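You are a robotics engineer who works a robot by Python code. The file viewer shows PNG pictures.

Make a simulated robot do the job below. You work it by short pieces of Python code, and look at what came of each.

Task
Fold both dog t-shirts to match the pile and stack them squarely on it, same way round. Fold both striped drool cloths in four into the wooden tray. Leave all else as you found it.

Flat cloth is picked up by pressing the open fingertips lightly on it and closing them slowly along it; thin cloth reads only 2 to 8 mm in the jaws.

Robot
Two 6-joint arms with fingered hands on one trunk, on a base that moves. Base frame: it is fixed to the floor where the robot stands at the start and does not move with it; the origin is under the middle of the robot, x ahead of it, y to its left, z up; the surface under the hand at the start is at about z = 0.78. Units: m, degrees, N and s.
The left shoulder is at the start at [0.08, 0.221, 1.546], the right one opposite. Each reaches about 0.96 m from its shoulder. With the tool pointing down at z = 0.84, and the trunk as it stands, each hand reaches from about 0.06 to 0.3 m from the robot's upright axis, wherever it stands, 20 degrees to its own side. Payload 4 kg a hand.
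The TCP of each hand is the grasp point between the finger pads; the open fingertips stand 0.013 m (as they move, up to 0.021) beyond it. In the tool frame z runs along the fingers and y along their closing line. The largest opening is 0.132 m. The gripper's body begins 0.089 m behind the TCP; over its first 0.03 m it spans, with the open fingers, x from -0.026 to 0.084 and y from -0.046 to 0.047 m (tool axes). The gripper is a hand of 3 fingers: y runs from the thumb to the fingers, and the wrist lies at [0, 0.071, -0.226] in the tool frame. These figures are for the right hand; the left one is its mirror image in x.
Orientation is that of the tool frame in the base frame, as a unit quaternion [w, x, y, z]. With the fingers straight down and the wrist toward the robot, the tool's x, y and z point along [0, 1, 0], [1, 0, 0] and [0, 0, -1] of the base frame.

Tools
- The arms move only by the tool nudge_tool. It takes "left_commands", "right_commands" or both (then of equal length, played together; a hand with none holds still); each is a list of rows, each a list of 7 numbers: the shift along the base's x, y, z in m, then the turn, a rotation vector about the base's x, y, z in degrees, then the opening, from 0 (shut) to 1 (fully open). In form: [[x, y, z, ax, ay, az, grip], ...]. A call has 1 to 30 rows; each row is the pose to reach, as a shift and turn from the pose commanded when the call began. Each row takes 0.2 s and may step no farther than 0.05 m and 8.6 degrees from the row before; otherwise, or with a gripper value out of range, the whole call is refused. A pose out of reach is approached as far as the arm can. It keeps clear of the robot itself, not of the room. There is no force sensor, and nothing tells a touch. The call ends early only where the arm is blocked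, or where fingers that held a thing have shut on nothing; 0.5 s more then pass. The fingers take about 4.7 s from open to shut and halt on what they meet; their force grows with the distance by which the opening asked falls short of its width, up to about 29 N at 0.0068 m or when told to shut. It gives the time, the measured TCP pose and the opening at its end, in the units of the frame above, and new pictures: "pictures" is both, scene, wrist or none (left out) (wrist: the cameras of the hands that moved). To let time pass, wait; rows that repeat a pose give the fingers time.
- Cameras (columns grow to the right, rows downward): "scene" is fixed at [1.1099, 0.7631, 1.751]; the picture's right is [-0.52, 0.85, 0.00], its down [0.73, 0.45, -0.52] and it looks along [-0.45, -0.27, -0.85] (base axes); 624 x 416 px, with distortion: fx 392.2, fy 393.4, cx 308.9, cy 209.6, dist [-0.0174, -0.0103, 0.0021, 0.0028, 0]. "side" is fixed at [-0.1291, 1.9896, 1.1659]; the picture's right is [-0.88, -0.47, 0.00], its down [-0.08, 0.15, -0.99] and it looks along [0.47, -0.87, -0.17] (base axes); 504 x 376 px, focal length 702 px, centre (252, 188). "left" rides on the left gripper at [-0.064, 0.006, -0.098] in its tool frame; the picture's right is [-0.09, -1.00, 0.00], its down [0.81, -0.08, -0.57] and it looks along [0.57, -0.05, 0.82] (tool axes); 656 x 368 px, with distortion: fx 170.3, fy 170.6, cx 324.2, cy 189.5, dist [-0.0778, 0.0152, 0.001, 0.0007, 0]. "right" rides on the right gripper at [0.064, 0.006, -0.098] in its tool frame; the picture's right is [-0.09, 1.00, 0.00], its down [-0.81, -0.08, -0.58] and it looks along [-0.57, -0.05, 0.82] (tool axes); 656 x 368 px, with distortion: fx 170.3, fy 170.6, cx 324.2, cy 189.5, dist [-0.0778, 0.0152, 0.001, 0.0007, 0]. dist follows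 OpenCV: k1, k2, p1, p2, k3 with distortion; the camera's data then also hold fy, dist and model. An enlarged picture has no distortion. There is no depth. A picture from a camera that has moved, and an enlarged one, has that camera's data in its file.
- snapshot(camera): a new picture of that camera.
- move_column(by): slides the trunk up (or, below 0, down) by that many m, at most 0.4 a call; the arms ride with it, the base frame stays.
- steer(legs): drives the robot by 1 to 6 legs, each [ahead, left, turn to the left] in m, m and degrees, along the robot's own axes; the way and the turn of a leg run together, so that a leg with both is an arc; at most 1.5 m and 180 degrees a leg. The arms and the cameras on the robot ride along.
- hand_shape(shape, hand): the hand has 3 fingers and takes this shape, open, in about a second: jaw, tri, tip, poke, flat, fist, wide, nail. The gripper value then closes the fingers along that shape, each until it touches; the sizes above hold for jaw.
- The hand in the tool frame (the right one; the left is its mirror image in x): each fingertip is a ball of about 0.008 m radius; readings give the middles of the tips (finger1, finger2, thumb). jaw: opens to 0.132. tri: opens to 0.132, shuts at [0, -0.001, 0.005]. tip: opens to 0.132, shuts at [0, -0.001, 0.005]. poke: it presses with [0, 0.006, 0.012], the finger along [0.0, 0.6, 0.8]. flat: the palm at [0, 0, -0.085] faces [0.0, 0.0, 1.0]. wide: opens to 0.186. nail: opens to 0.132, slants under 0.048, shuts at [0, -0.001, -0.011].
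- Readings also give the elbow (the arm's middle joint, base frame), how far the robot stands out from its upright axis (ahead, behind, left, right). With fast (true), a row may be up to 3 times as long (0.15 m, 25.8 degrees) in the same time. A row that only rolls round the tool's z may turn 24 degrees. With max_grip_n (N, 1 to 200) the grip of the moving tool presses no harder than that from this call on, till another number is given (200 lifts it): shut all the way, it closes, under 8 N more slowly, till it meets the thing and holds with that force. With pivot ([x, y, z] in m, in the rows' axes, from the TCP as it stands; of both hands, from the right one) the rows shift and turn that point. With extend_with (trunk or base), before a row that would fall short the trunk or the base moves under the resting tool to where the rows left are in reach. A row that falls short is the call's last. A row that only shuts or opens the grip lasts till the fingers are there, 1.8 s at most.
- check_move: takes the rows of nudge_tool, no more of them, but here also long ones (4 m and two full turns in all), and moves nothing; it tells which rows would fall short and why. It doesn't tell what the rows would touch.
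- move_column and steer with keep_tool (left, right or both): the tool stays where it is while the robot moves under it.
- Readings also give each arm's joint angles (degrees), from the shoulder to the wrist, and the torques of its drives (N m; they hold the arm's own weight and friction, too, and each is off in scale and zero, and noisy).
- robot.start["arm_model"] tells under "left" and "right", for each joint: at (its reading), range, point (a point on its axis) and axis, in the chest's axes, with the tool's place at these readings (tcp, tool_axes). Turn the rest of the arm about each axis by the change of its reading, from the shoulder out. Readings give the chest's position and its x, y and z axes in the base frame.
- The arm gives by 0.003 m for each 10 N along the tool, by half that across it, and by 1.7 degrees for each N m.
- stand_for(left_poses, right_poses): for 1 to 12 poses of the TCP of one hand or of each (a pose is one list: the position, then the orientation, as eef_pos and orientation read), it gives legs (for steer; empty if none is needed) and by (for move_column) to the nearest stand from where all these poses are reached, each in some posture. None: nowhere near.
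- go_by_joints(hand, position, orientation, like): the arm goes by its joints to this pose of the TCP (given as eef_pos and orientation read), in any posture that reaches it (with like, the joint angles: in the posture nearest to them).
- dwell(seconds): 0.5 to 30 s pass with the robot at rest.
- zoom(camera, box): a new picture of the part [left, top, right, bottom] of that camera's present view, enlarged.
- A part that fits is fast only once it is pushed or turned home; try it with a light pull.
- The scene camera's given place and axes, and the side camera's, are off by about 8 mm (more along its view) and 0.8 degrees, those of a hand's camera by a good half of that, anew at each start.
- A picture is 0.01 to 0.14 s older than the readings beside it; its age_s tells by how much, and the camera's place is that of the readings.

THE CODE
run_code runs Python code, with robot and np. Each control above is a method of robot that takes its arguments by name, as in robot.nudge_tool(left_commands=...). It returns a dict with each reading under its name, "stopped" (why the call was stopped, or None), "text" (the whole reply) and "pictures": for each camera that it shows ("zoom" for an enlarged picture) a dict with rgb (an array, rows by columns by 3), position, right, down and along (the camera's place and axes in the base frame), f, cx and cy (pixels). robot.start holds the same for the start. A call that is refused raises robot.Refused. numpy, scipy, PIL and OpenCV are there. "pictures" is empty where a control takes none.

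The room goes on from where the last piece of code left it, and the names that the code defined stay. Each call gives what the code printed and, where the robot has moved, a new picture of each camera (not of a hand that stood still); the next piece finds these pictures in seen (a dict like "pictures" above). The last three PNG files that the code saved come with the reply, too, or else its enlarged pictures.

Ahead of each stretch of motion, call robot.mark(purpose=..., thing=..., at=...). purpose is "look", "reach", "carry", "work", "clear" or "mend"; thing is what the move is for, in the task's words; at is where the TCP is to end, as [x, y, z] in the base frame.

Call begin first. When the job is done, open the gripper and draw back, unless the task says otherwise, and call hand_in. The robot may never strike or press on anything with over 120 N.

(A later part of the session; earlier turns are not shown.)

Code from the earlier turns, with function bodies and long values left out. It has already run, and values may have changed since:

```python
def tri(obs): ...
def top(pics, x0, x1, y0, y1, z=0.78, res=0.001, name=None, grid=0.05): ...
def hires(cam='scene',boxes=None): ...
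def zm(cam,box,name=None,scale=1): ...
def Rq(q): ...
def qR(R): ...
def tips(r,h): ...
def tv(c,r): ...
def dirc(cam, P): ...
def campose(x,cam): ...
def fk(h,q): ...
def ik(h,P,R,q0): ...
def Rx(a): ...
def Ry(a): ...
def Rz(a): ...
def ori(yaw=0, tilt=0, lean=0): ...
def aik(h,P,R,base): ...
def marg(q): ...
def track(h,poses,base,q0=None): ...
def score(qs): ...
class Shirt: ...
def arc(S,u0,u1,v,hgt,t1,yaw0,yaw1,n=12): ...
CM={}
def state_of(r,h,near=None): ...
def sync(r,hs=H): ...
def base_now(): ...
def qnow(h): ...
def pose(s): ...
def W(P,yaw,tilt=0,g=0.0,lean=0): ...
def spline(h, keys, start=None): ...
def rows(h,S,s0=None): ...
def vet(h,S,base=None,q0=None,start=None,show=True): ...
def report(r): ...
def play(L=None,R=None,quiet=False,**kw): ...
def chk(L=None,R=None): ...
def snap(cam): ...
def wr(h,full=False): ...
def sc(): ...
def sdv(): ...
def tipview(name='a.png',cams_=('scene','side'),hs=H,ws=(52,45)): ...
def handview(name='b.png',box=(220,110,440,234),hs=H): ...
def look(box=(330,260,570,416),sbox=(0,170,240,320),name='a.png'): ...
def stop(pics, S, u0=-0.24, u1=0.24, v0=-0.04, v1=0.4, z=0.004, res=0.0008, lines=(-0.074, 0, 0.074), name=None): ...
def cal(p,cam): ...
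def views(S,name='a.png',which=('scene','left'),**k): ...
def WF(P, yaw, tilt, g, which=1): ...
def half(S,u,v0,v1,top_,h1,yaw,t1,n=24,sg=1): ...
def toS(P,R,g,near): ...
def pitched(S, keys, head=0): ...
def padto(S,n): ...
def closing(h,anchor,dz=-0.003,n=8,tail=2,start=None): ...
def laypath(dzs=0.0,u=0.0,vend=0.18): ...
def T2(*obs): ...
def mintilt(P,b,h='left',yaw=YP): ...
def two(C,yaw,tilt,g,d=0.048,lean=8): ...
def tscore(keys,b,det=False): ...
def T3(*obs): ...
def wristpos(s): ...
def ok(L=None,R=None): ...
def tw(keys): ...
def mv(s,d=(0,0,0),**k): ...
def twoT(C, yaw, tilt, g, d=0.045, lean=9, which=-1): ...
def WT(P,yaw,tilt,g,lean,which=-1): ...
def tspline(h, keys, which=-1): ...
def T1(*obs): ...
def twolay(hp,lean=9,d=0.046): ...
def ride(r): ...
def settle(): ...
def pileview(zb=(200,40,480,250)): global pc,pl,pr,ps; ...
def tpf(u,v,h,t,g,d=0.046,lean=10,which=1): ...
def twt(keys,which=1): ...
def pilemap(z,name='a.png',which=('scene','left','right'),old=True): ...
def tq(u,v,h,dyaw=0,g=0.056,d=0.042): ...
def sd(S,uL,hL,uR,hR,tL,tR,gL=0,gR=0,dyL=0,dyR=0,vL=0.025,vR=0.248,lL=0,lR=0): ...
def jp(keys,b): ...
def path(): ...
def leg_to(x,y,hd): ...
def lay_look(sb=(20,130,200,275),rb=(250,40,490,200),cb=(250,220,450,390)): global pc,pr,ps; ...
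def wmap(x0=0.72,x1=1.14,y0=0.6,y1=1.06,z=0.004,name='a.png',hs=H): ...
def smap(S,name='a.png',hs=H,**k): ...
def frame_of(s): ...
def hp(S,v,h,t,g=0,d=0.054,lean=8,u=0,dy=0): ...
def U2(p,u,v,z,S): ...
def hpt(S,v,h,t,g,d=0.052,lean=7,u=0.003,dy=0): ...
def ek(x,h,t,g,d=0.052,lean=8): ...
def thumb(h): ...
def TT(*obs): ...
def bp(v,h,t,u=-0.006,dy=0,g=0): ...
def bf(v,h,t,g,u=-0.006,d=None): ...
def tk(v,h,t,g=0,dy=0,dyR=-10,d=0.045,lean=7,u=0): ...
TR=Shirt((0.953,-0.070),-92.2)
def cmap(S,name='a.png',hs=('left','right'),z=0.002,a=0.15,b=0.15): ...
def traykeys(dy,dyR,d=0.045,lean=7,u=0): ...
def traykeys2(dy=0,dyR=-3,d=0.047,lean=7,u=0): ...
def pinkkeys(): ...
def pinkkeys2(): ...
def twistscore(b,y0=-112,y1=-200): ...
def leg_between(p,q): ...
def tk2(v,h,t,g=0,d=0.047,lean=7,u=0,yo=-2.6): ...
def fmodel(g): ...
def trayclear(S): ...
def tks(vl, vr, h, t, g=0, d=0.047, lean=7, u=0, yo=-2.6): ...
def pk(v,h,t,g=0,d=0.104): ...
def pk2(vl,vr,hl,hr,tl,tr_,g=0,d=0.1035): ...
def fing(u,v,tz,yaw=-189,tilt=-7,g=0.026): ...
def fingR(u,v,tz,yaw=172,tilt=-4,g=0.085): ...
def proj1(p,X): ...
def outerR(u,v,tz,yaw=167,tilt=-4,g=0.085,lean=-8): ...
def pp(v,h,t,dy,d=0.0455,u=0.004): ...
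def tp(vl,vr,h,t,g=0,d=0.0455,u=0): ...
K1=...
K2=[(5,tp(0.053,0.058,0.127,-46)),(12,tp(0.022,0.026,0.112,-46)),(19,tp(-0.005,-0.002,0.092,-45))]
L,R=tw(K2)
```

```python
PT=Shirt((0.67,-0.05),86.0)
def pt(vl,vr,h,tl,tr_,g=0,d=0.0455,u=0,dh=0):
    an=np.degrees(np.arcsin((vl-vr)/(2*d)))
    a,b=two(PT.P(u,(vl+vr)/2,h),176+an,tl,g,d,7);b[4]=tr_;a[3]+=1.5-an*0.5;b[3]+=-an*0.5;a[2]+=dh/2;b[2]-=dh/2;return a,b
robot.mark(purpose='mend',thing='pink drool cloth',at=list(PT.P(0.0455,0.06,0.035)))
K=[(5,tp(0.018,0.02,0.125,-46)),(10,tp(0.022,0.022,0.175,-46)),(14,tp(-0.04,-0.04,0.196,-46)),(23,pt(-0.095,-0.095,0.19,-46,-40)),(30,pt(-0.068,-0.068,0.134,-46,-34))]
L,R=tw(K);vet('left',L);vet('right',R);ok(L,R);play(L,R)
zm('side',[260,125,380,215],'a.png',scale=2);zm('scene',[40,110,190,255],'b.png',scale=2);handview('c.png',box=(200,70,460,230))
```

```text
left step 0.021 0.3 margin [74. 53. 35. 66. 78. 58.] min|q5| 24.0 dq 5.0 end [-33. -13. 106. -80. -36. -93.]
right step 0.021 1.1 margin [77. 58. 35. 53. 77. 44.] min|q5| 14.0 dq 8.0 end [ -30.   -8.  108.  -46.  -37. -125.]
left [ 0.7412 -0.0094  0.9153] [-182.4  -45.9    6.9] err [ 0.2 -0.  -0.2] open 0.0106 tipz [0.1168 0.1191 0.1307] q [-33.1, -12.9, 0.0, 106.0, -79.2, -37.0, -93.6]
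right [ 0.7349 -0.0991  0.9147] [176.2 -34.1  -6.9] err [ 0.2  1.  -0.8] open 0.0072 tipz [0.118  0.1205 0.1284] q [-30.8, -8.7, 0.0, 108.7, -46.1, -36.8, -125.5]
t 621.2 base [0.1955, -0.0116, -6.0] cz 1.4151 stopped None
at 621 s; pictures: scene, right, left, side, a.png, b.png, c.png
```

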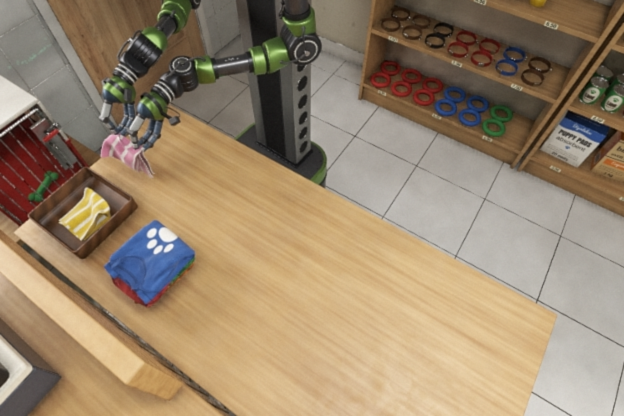

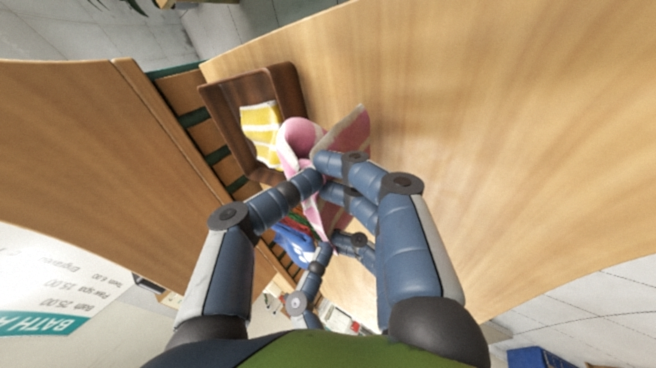

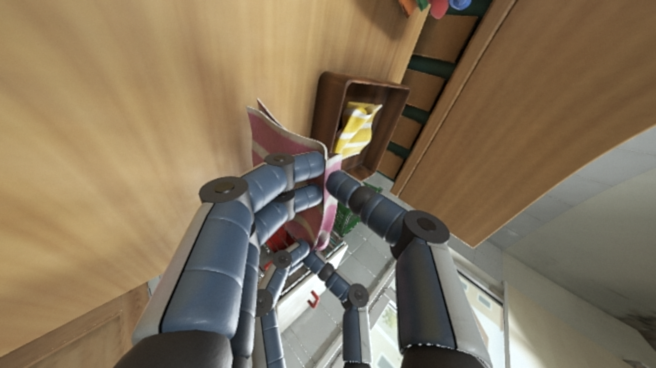

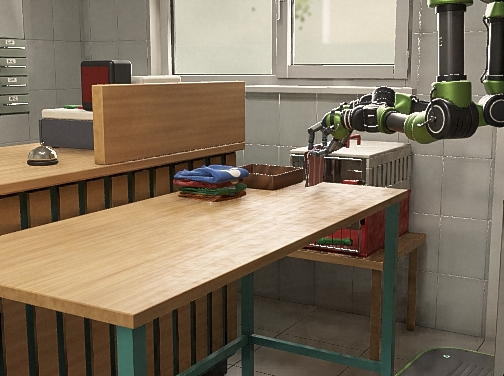

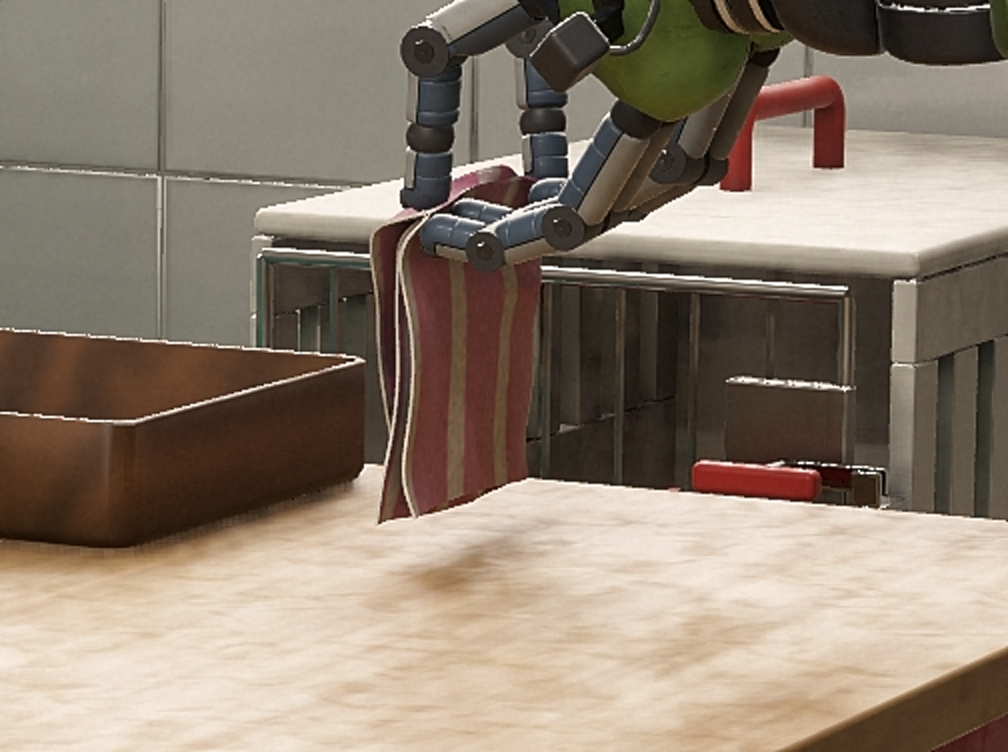

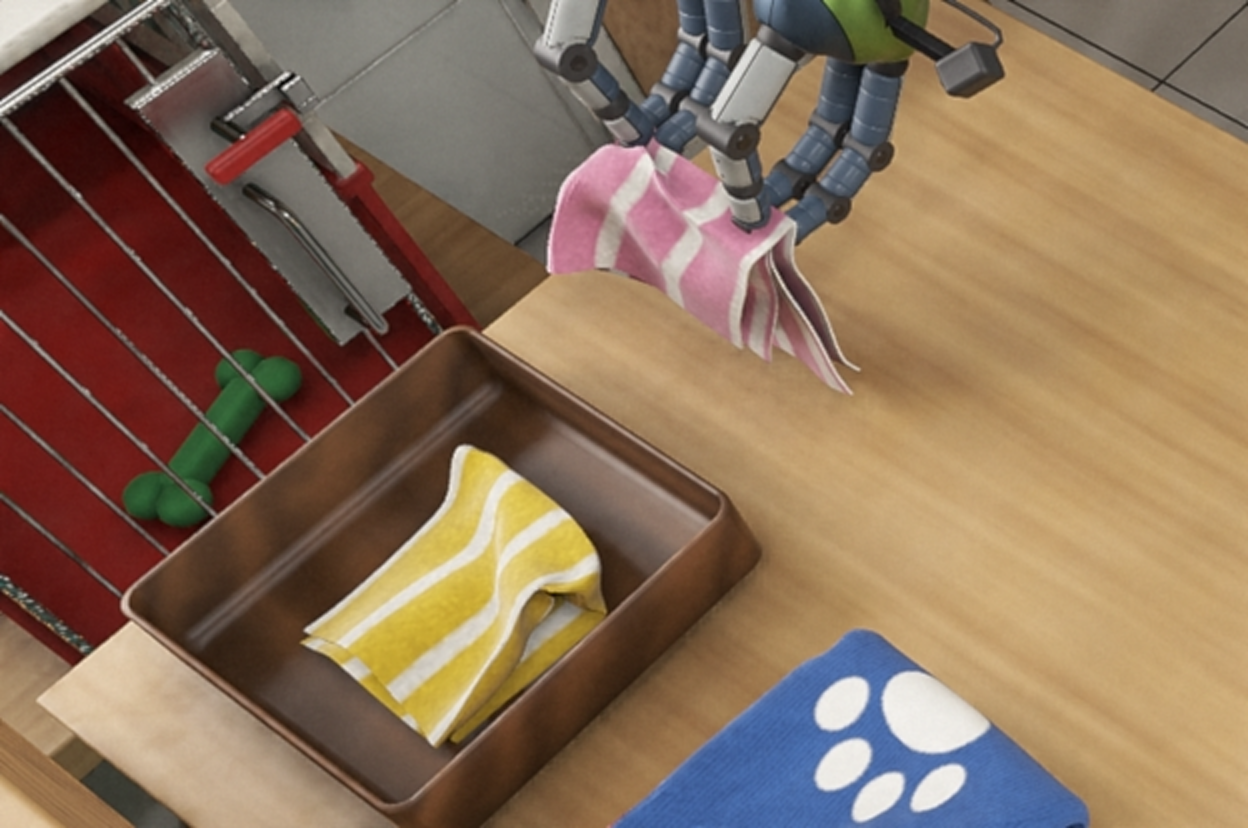

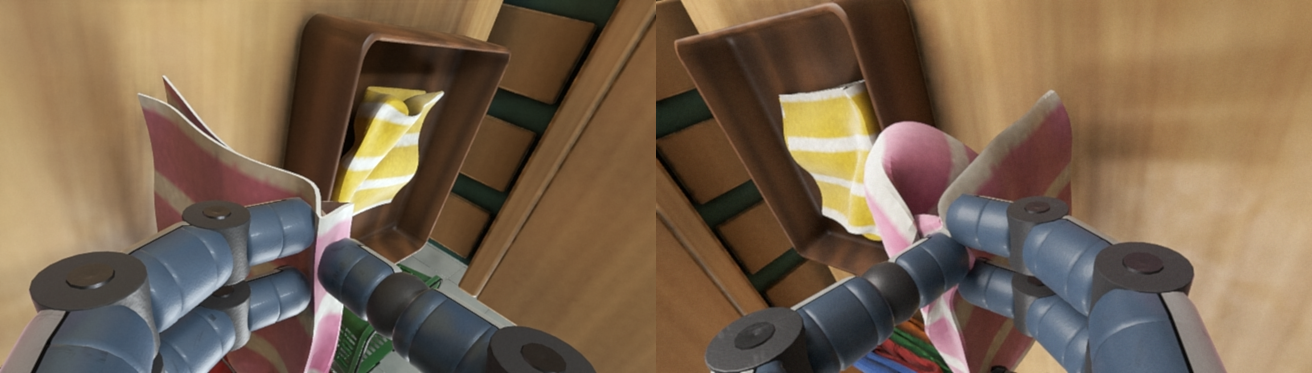

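```python
K=[(4,pt(-0.054,-0.054,0.121,-46,-32)),(10,pt(-0.022,-0.022,0.113,-46,-24)),(17,pt(0.008,0.008,0.100,-46,-8,dh=0.012))]
L,R=tw(K);vet('left',L);vet('right',R);ok(L,R);play(L,R)
zm('side',[280,140,380,215],'a.png',scale=2);zm('scene',[95,115,195,205],'b.png',scale=2);handview('c.png',box=(200,70,460,230))
```

```text
left step 0.006 0.0 margin [64. 45. 40. 76. 69. 79.] min|q5| 36.0 dq 1.0 end [-43. -21. 107. -88. -46. -81.]
right step 0.007 3.1 margin [ 75.  55.  34. 118.  56.  25.] min|q5| 37.0 dq 3.0 end [ -29.   -8.  112.  -18.  -59. -147.]
left [ 0.6653 -0.0046  0.8865] [-182.4  -45.9    6.9] err [ 0.1 -0.5 -1. ] open 0.0104 tipz [0.088  0.0903 0.1019] q [-43.8, -21.2, 0.0, 107.6, -87.8, -46.8, -81.9]
right [ 0.6593 -0.0942  0.8744] [176.1  -8.2  -7.1] err [ 0.5  0.6 -1.1] open 0.007 tipz [0.0795 0.0826 0.0861] q [-28.7, -7.9, 0.0, 112.3, -17.6, -58.8, -147.4]
t 625.3 base [0.1955, -0.0116, -6.0] cz 1.4151 stopped None
at 625 s; pictures: scene, right, left, side, a.png, b.png, c.png
```

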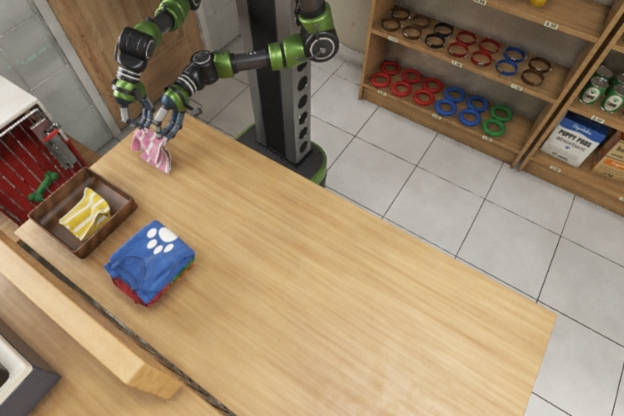

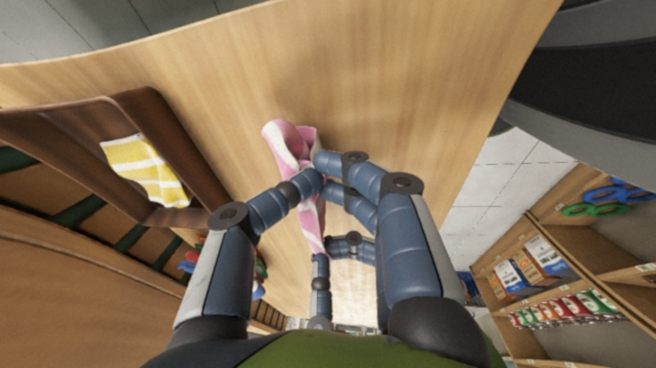

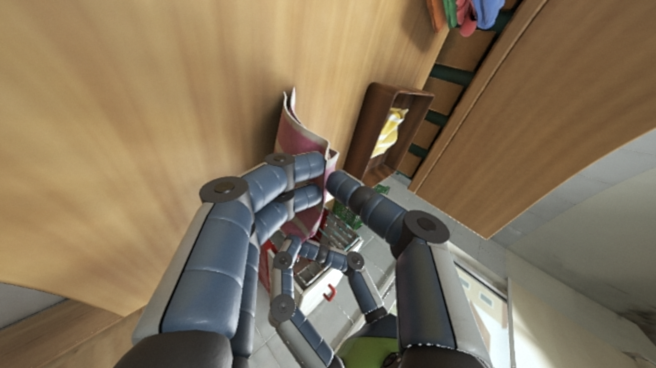

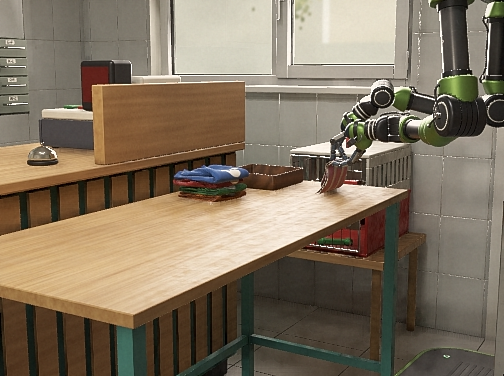

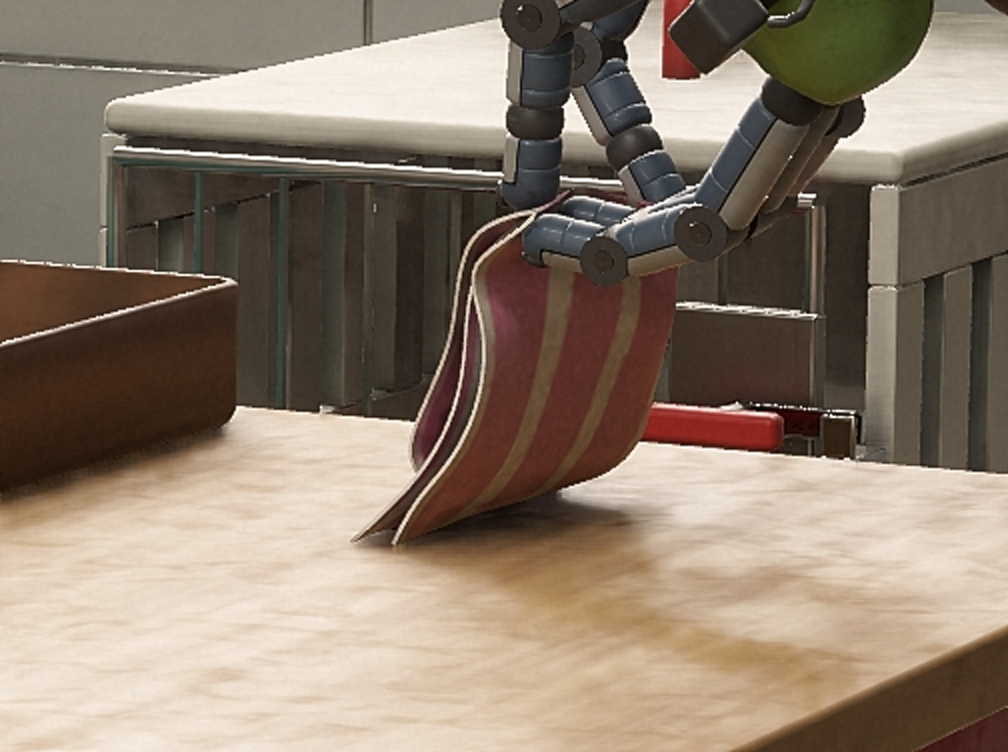

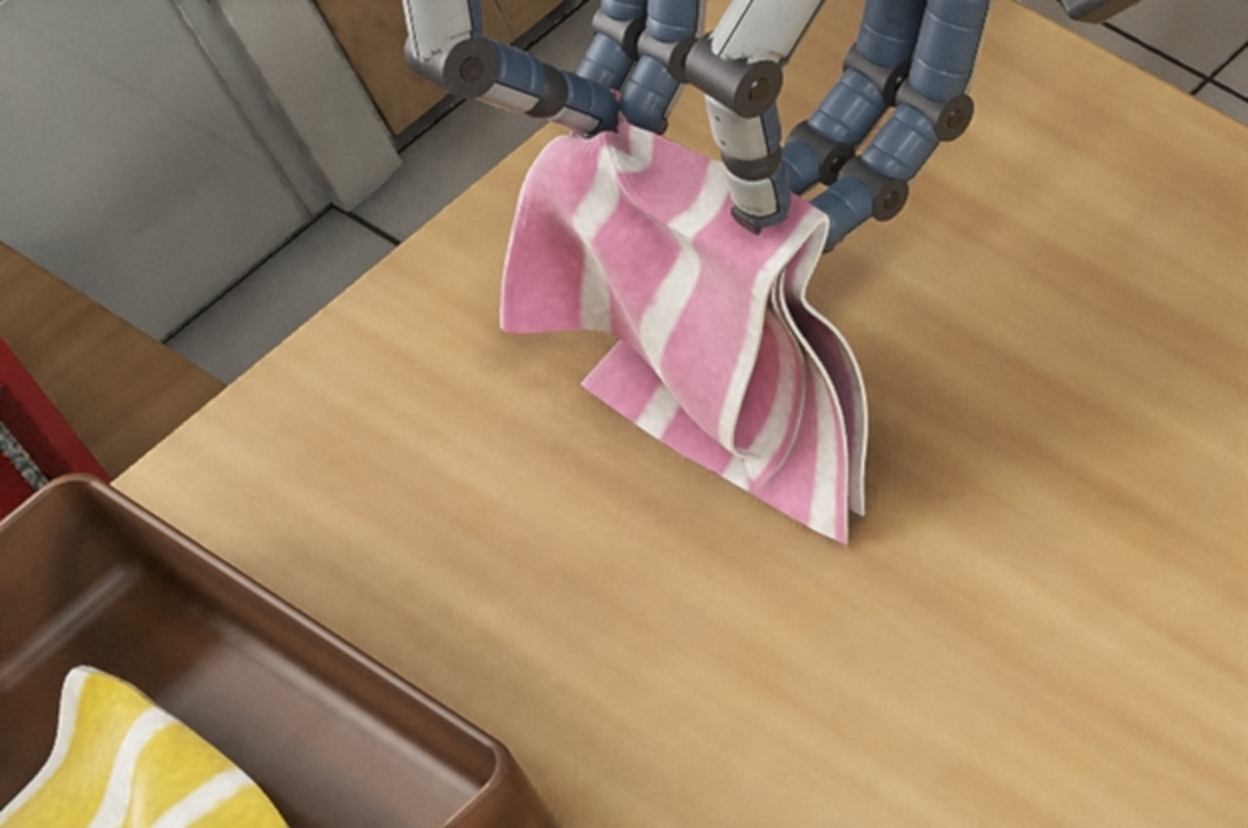

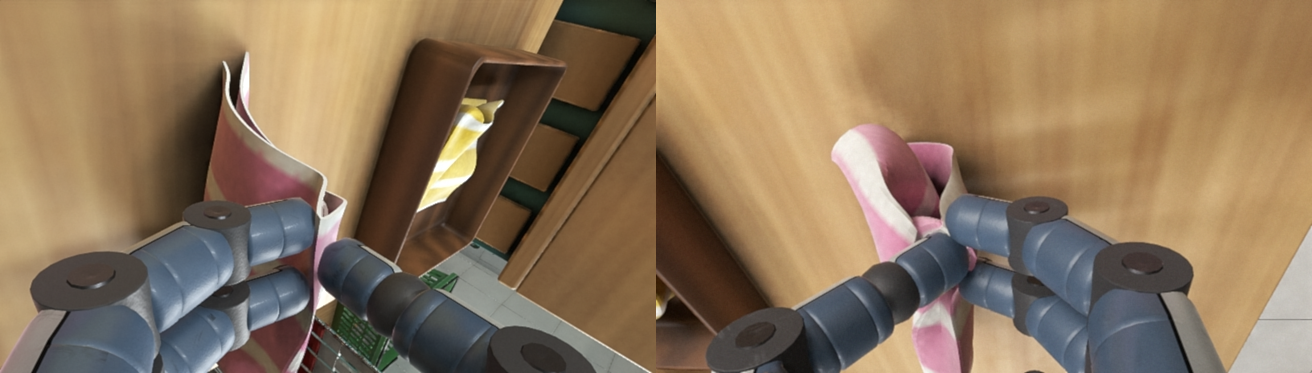

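```python
K=[(8,pt(0.048,0.046,0.068,-46,-12,dh=0.012)),(16,pt(0.078,0.074,0.030,-42,-16,dh=0.004))]
L,R=tw(K);vet('left',L);vet('right',R);ok(L,R);play(L,R)
zm('side',[300,150,400,220],'a.png',scale=2);cmap(PT,'b.png',hs=('scene','left','right'),z=0.004,a=0.11,b=0.12);handview('c.png',box=(170,70,460,240))
```

```text
left step 0.009 0.7 margin [51. 42. 40. 71. 56. 91.] min|q5| 46.0 dq 1.0 end [-56. -24.  99. -90. -59. -70.]
right step 0.008 0.7 margin [ 69.  46.  35. 126.  56.  25.] min|q5| 43.0 dq 2.0 end [ -38.  -20.  109.  -38.  -43. -124.]
left [5.951e-01 7.000e-04 8.133e-01] [-181.7  -42.5    6.9] err [-0.3 -0.1 -0.2] open 0.0104 tipz [0.015  0.0174 0.0283] q [-57.0, -24.3, 0.0, 99.1, -90.2, -59.7, -69.7]
right [ 0.5931 -0.0895  0.8087] [177.3 -15.9  -7. ] err [ 0.1  0.7 -0.8] open 0.007 tipz [0.0132 0.0161 0.021 ] q [-38.4, -20.2, 0.0, 109.0, -37.8, -43.2, -124.1]
t 628.9 base [0.1955, -0.0116, -6.0] cz 1.4151 stopped None
at 629 s; pictures: scene, right, left, side, a.png, b.png, c.png
```

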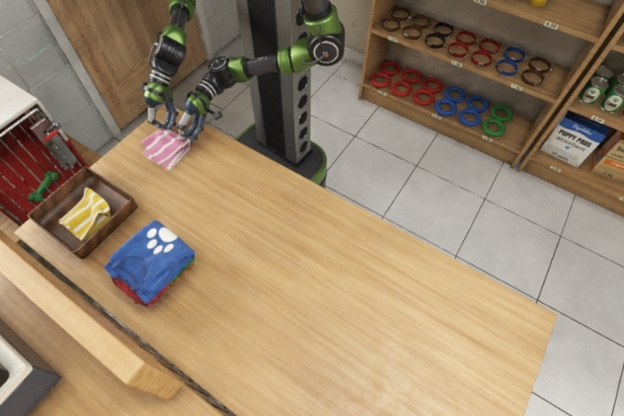

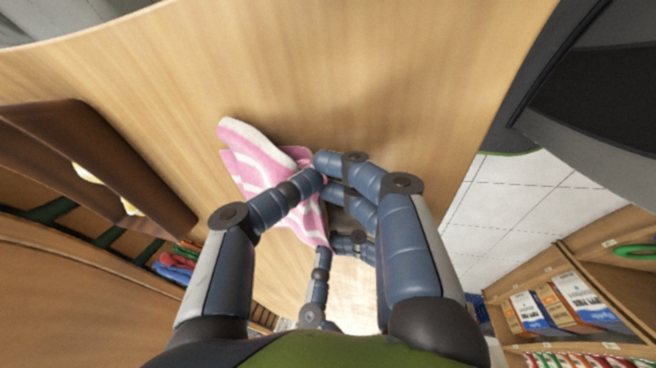

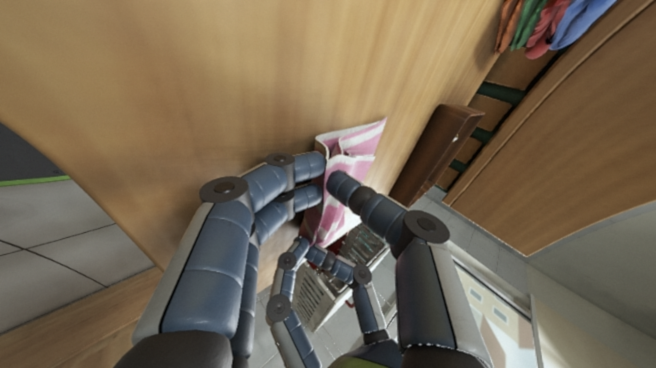

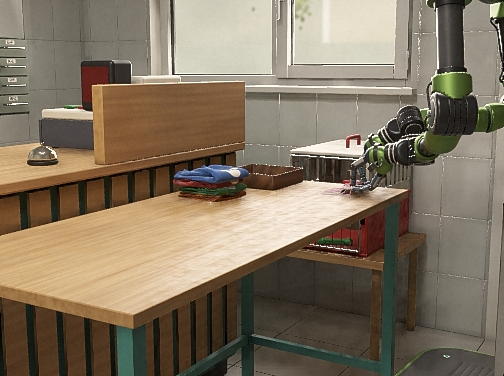

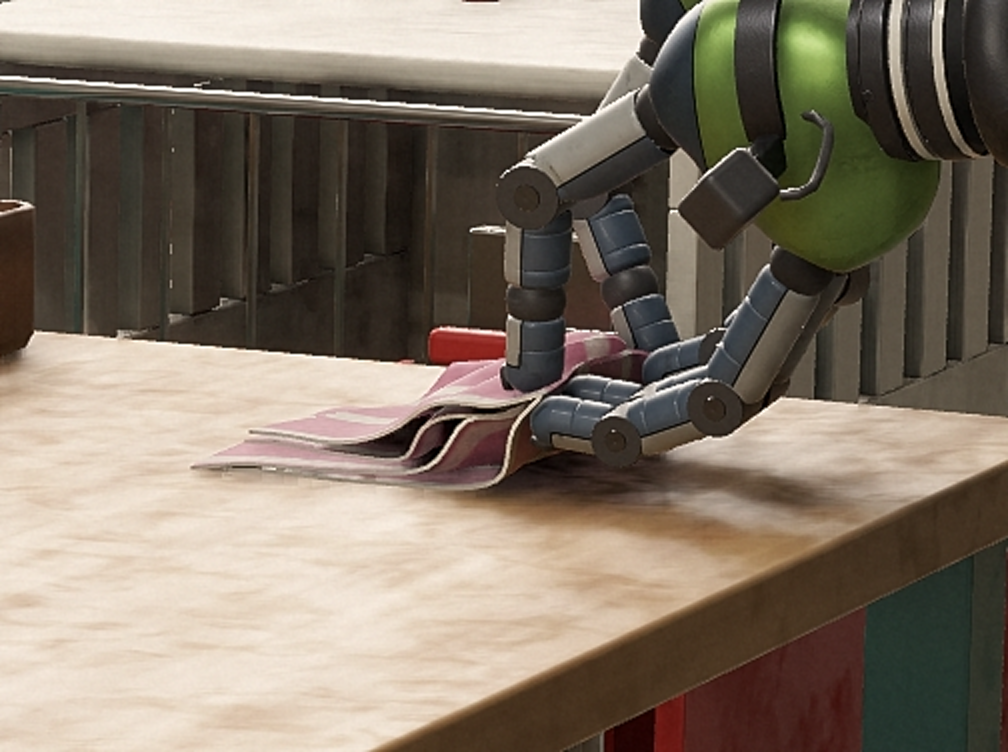

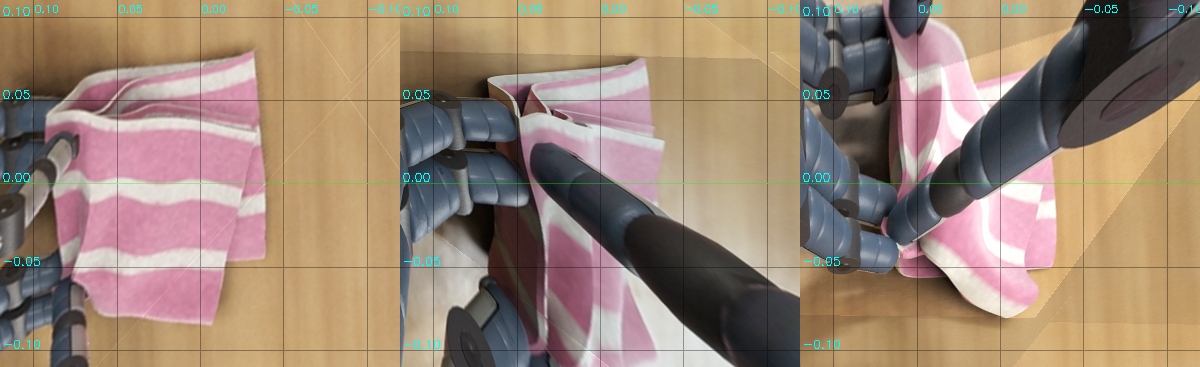

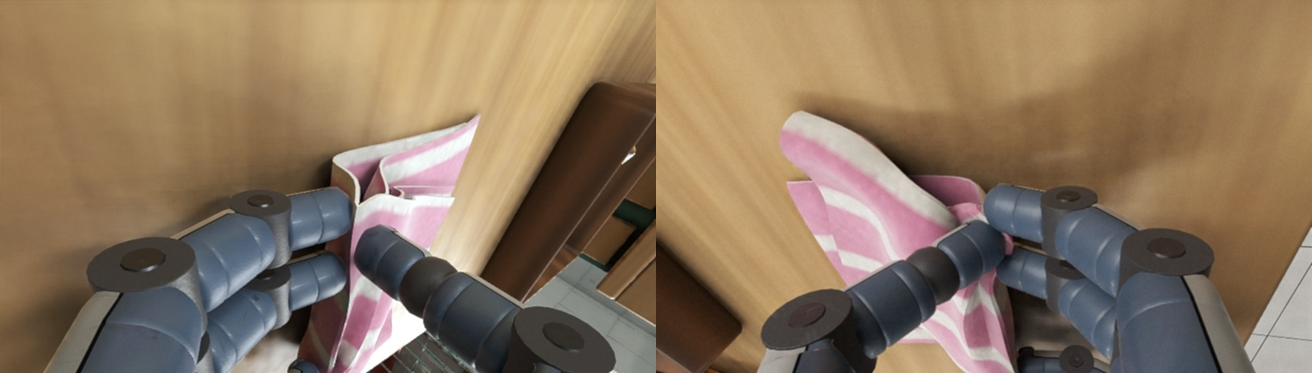

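```python
s=CM['right']
R=spline('right',[(8,mv(s,(-0.004,0,0.002),g=0.04,tilt=-12))]);vet('right',R);ok(None,R);play(None,R)
zm('side',[300,150,400,220],'a.png',scale=2);cmap(PT,'b.png',hs=('scene','left','right'),z=0.004,a=0.11,b=0.12);zm('right',[190,80,420,250],'c.png',scale=2)
```

```text
right step 0.001 0.7 margin [ 69.  46.  37. 126.  69.  42.] min|q5| 43.0 dq 1.0 end [ -37.  -19.  110.  -31.  -46. -130.]
left [0.5954 0.001  0.813 ] [-181.5  -41.9    7.1] err [ 0.   0.2 -0.5] open 0.0104 tipz [0.0135 0.0172 0.0279] q [-56.6, -24.3, 0.0, 99.4, -89.5, -59.2, -70.1]
right [ 0.5893 -0.0901  0.8101] [177.4 -12.1  -7. ] err [ 0.3  0.1 -1.4] open 0.0398 tipz [0.0085 0.0105 0.0225] q [-36.9, -19.4, 0.0, 110.0, -31.3, -46.0, -130.3]
t 630.9 base [0.1955, -0.0116, -6.0] cz 1.4151 stopped None
at 631 s; pictures: scene, right, side, a.png, b.png, c.png
```

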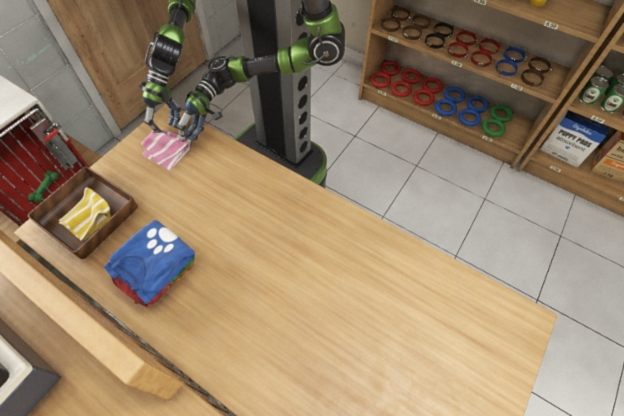

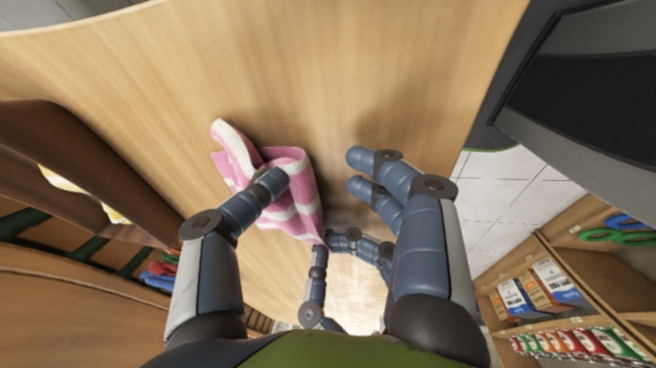

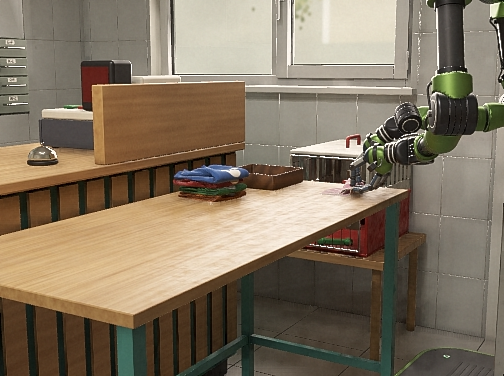

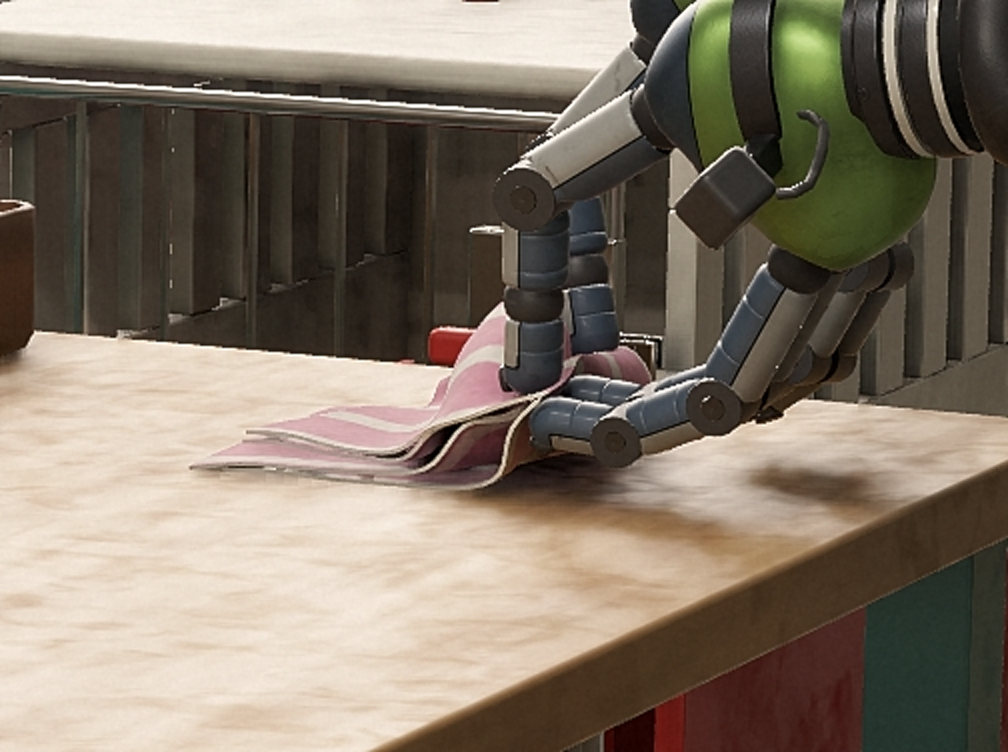

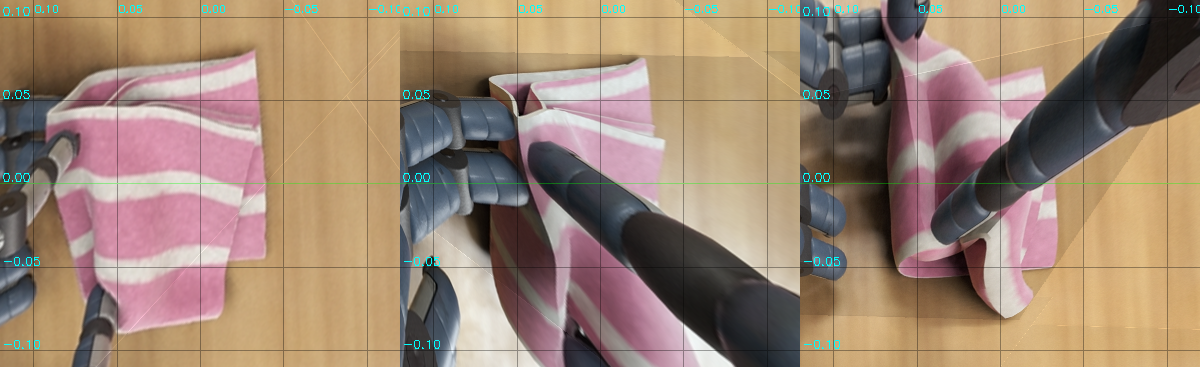

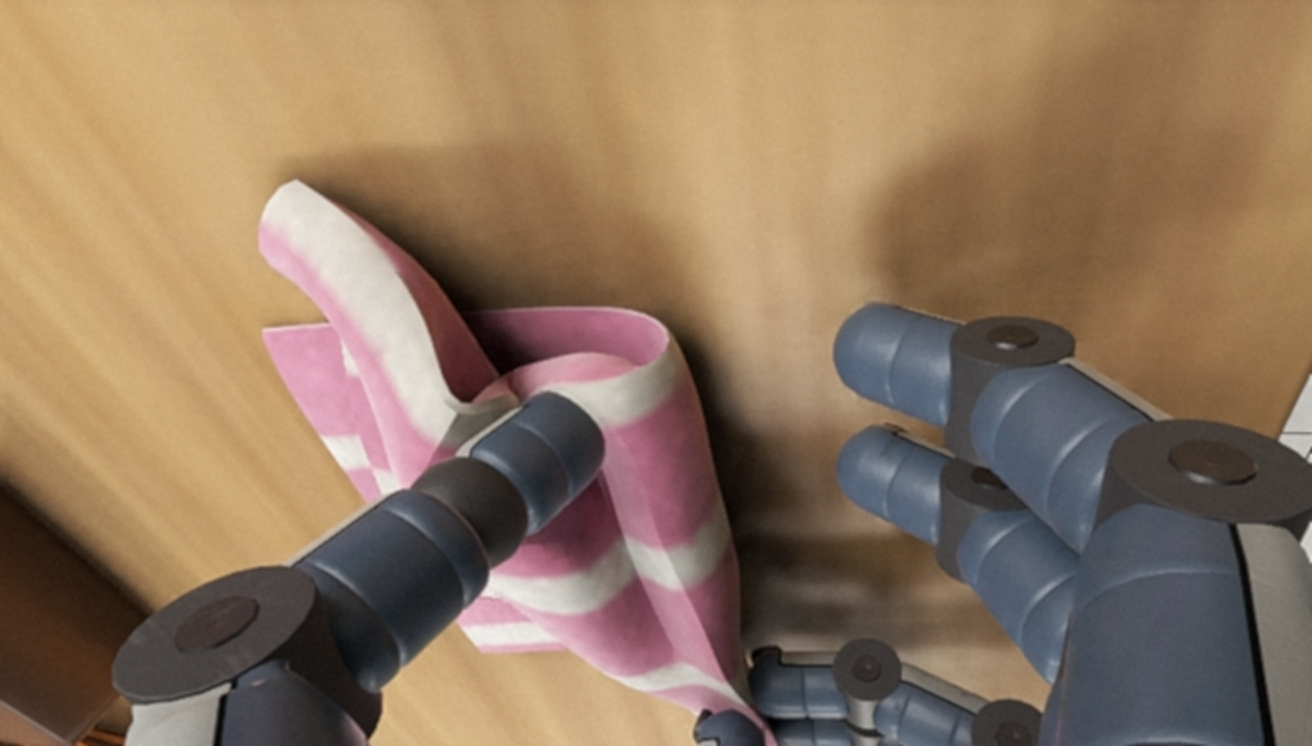

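```python
s=CM['right']
R=spline('right',[(6,mv(s,(-0.010,-0.002,0.034)))]);vet('right',R);ok(None,R);play(None,R)
zm('side',[300,150,400,220],'a.png',scale=2);cmap(PT,'b.png',hs=('scene','left','right'),z=0.004,a=0.11,b=0.12);zm('right',[190,80,420,250],'c.png',scale=2)
```

```text
right step 0.009 0.0 margin [ 69.  45.  30. 133.  64.  39.] min|q5| 46.0 dq 2.0 end [ -38.  -21.  117.  -29.  -51. -133.]
left [0.5953 0.001  0.813 ] [-181.5  -41.9    7.1] err [-0.1  0.2 -0.5] open 0.0104 tipz [0.0135 0.0172 0.0279] q [-56.6, -24.3, 0.0, 99.4, -89.5, -59.2, -70.1]
right [ 0.5793 -0.0917  0.844 ] [177.2 -12.2  -7. ] err [ 0.3  0.5 -1.5] open 0.0402 tipz [0.0424 0.0444 0.0564] q [-37.7, -21.2, 0.0, 116.9, -29.7, -50.9, -132.8]
t 632.4 base [0.1955, -0.0116, -6.0] cz 1.4151 stopped None
at 632 s; pictures: scene, right, side, a.png, b.png, c.png
```

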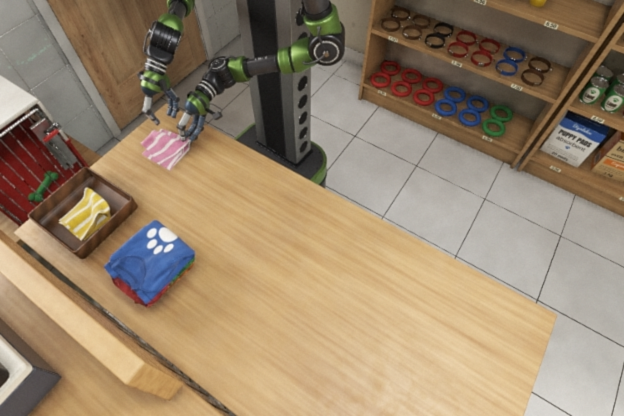

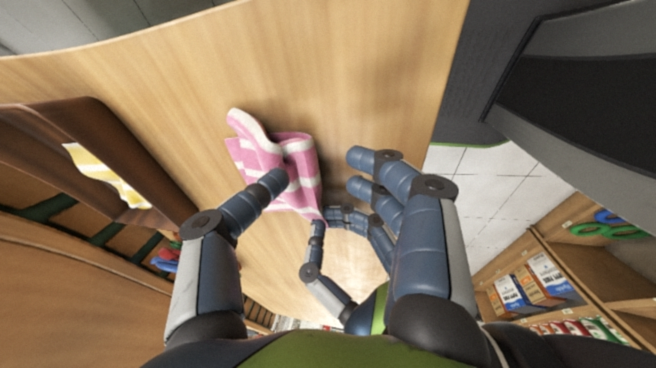

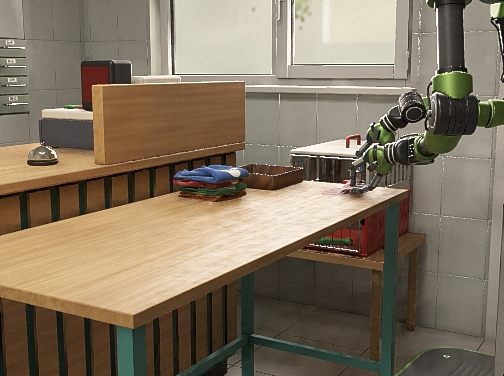

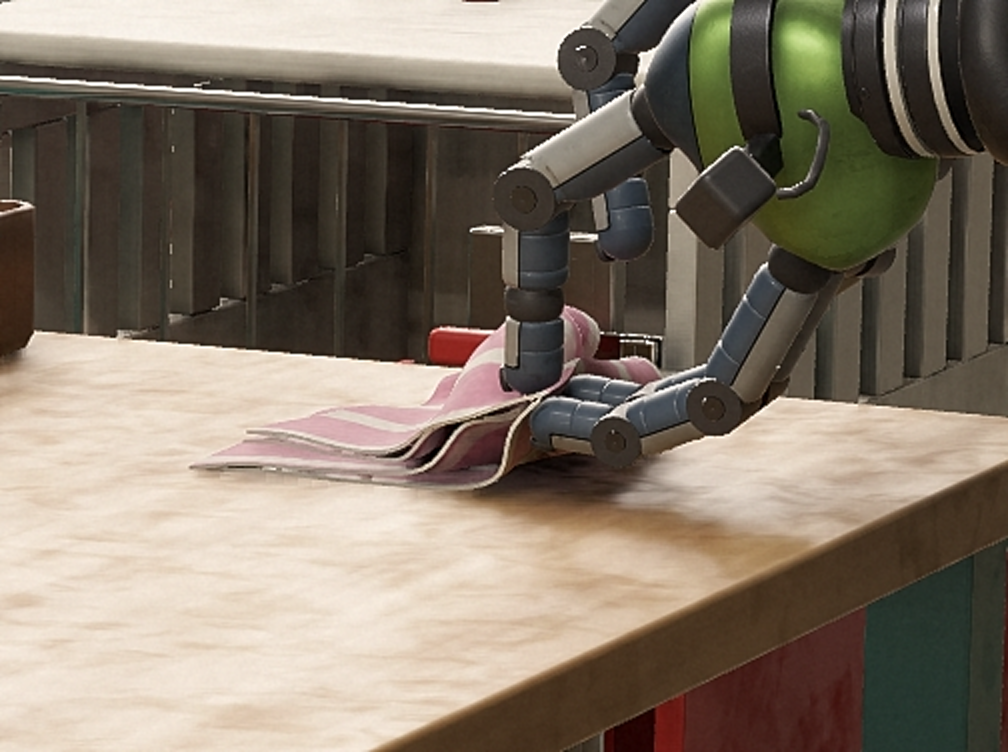

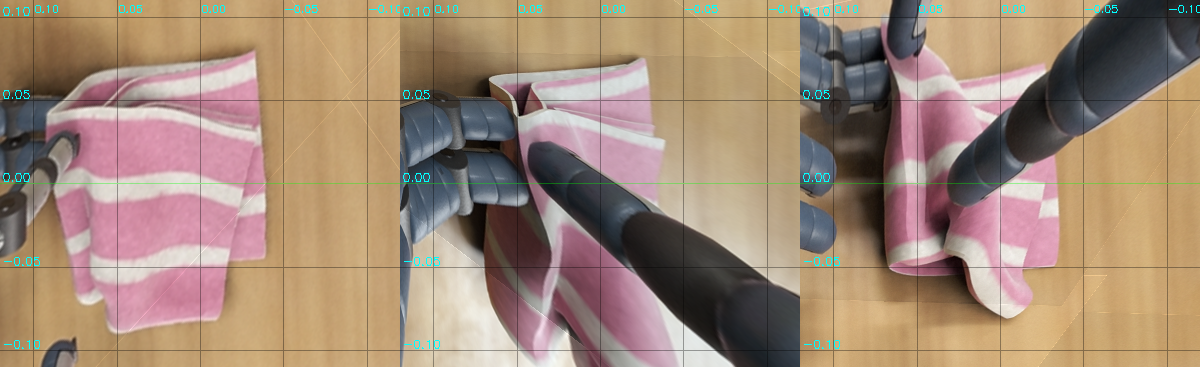

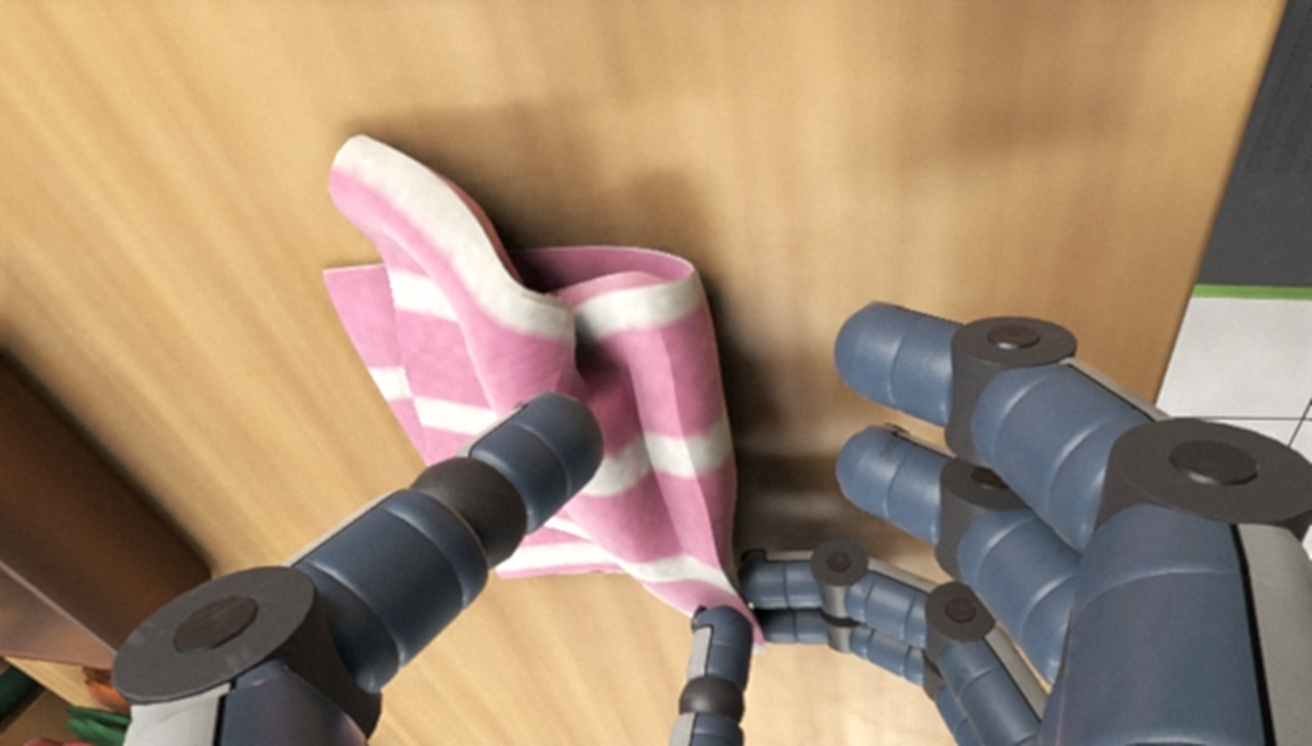

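```python
pr=cal(zm('right',[190,80,420,250]),'right');pc0=zm('scene',[132,118,202,178],'a.png',scale=2);pc=cal(pc0,'scene')
views(PT,'b.png',('right',),u0=-0.11,u1=0.0,v0=-0.06,v1=0.09,z=0.002,res=0.00015,lines=(0,))
zm('side',[322,168,372,203],'c.png',scale=2)
```

```text
at 632 s; pictures: a.png, b.png, c.png
```

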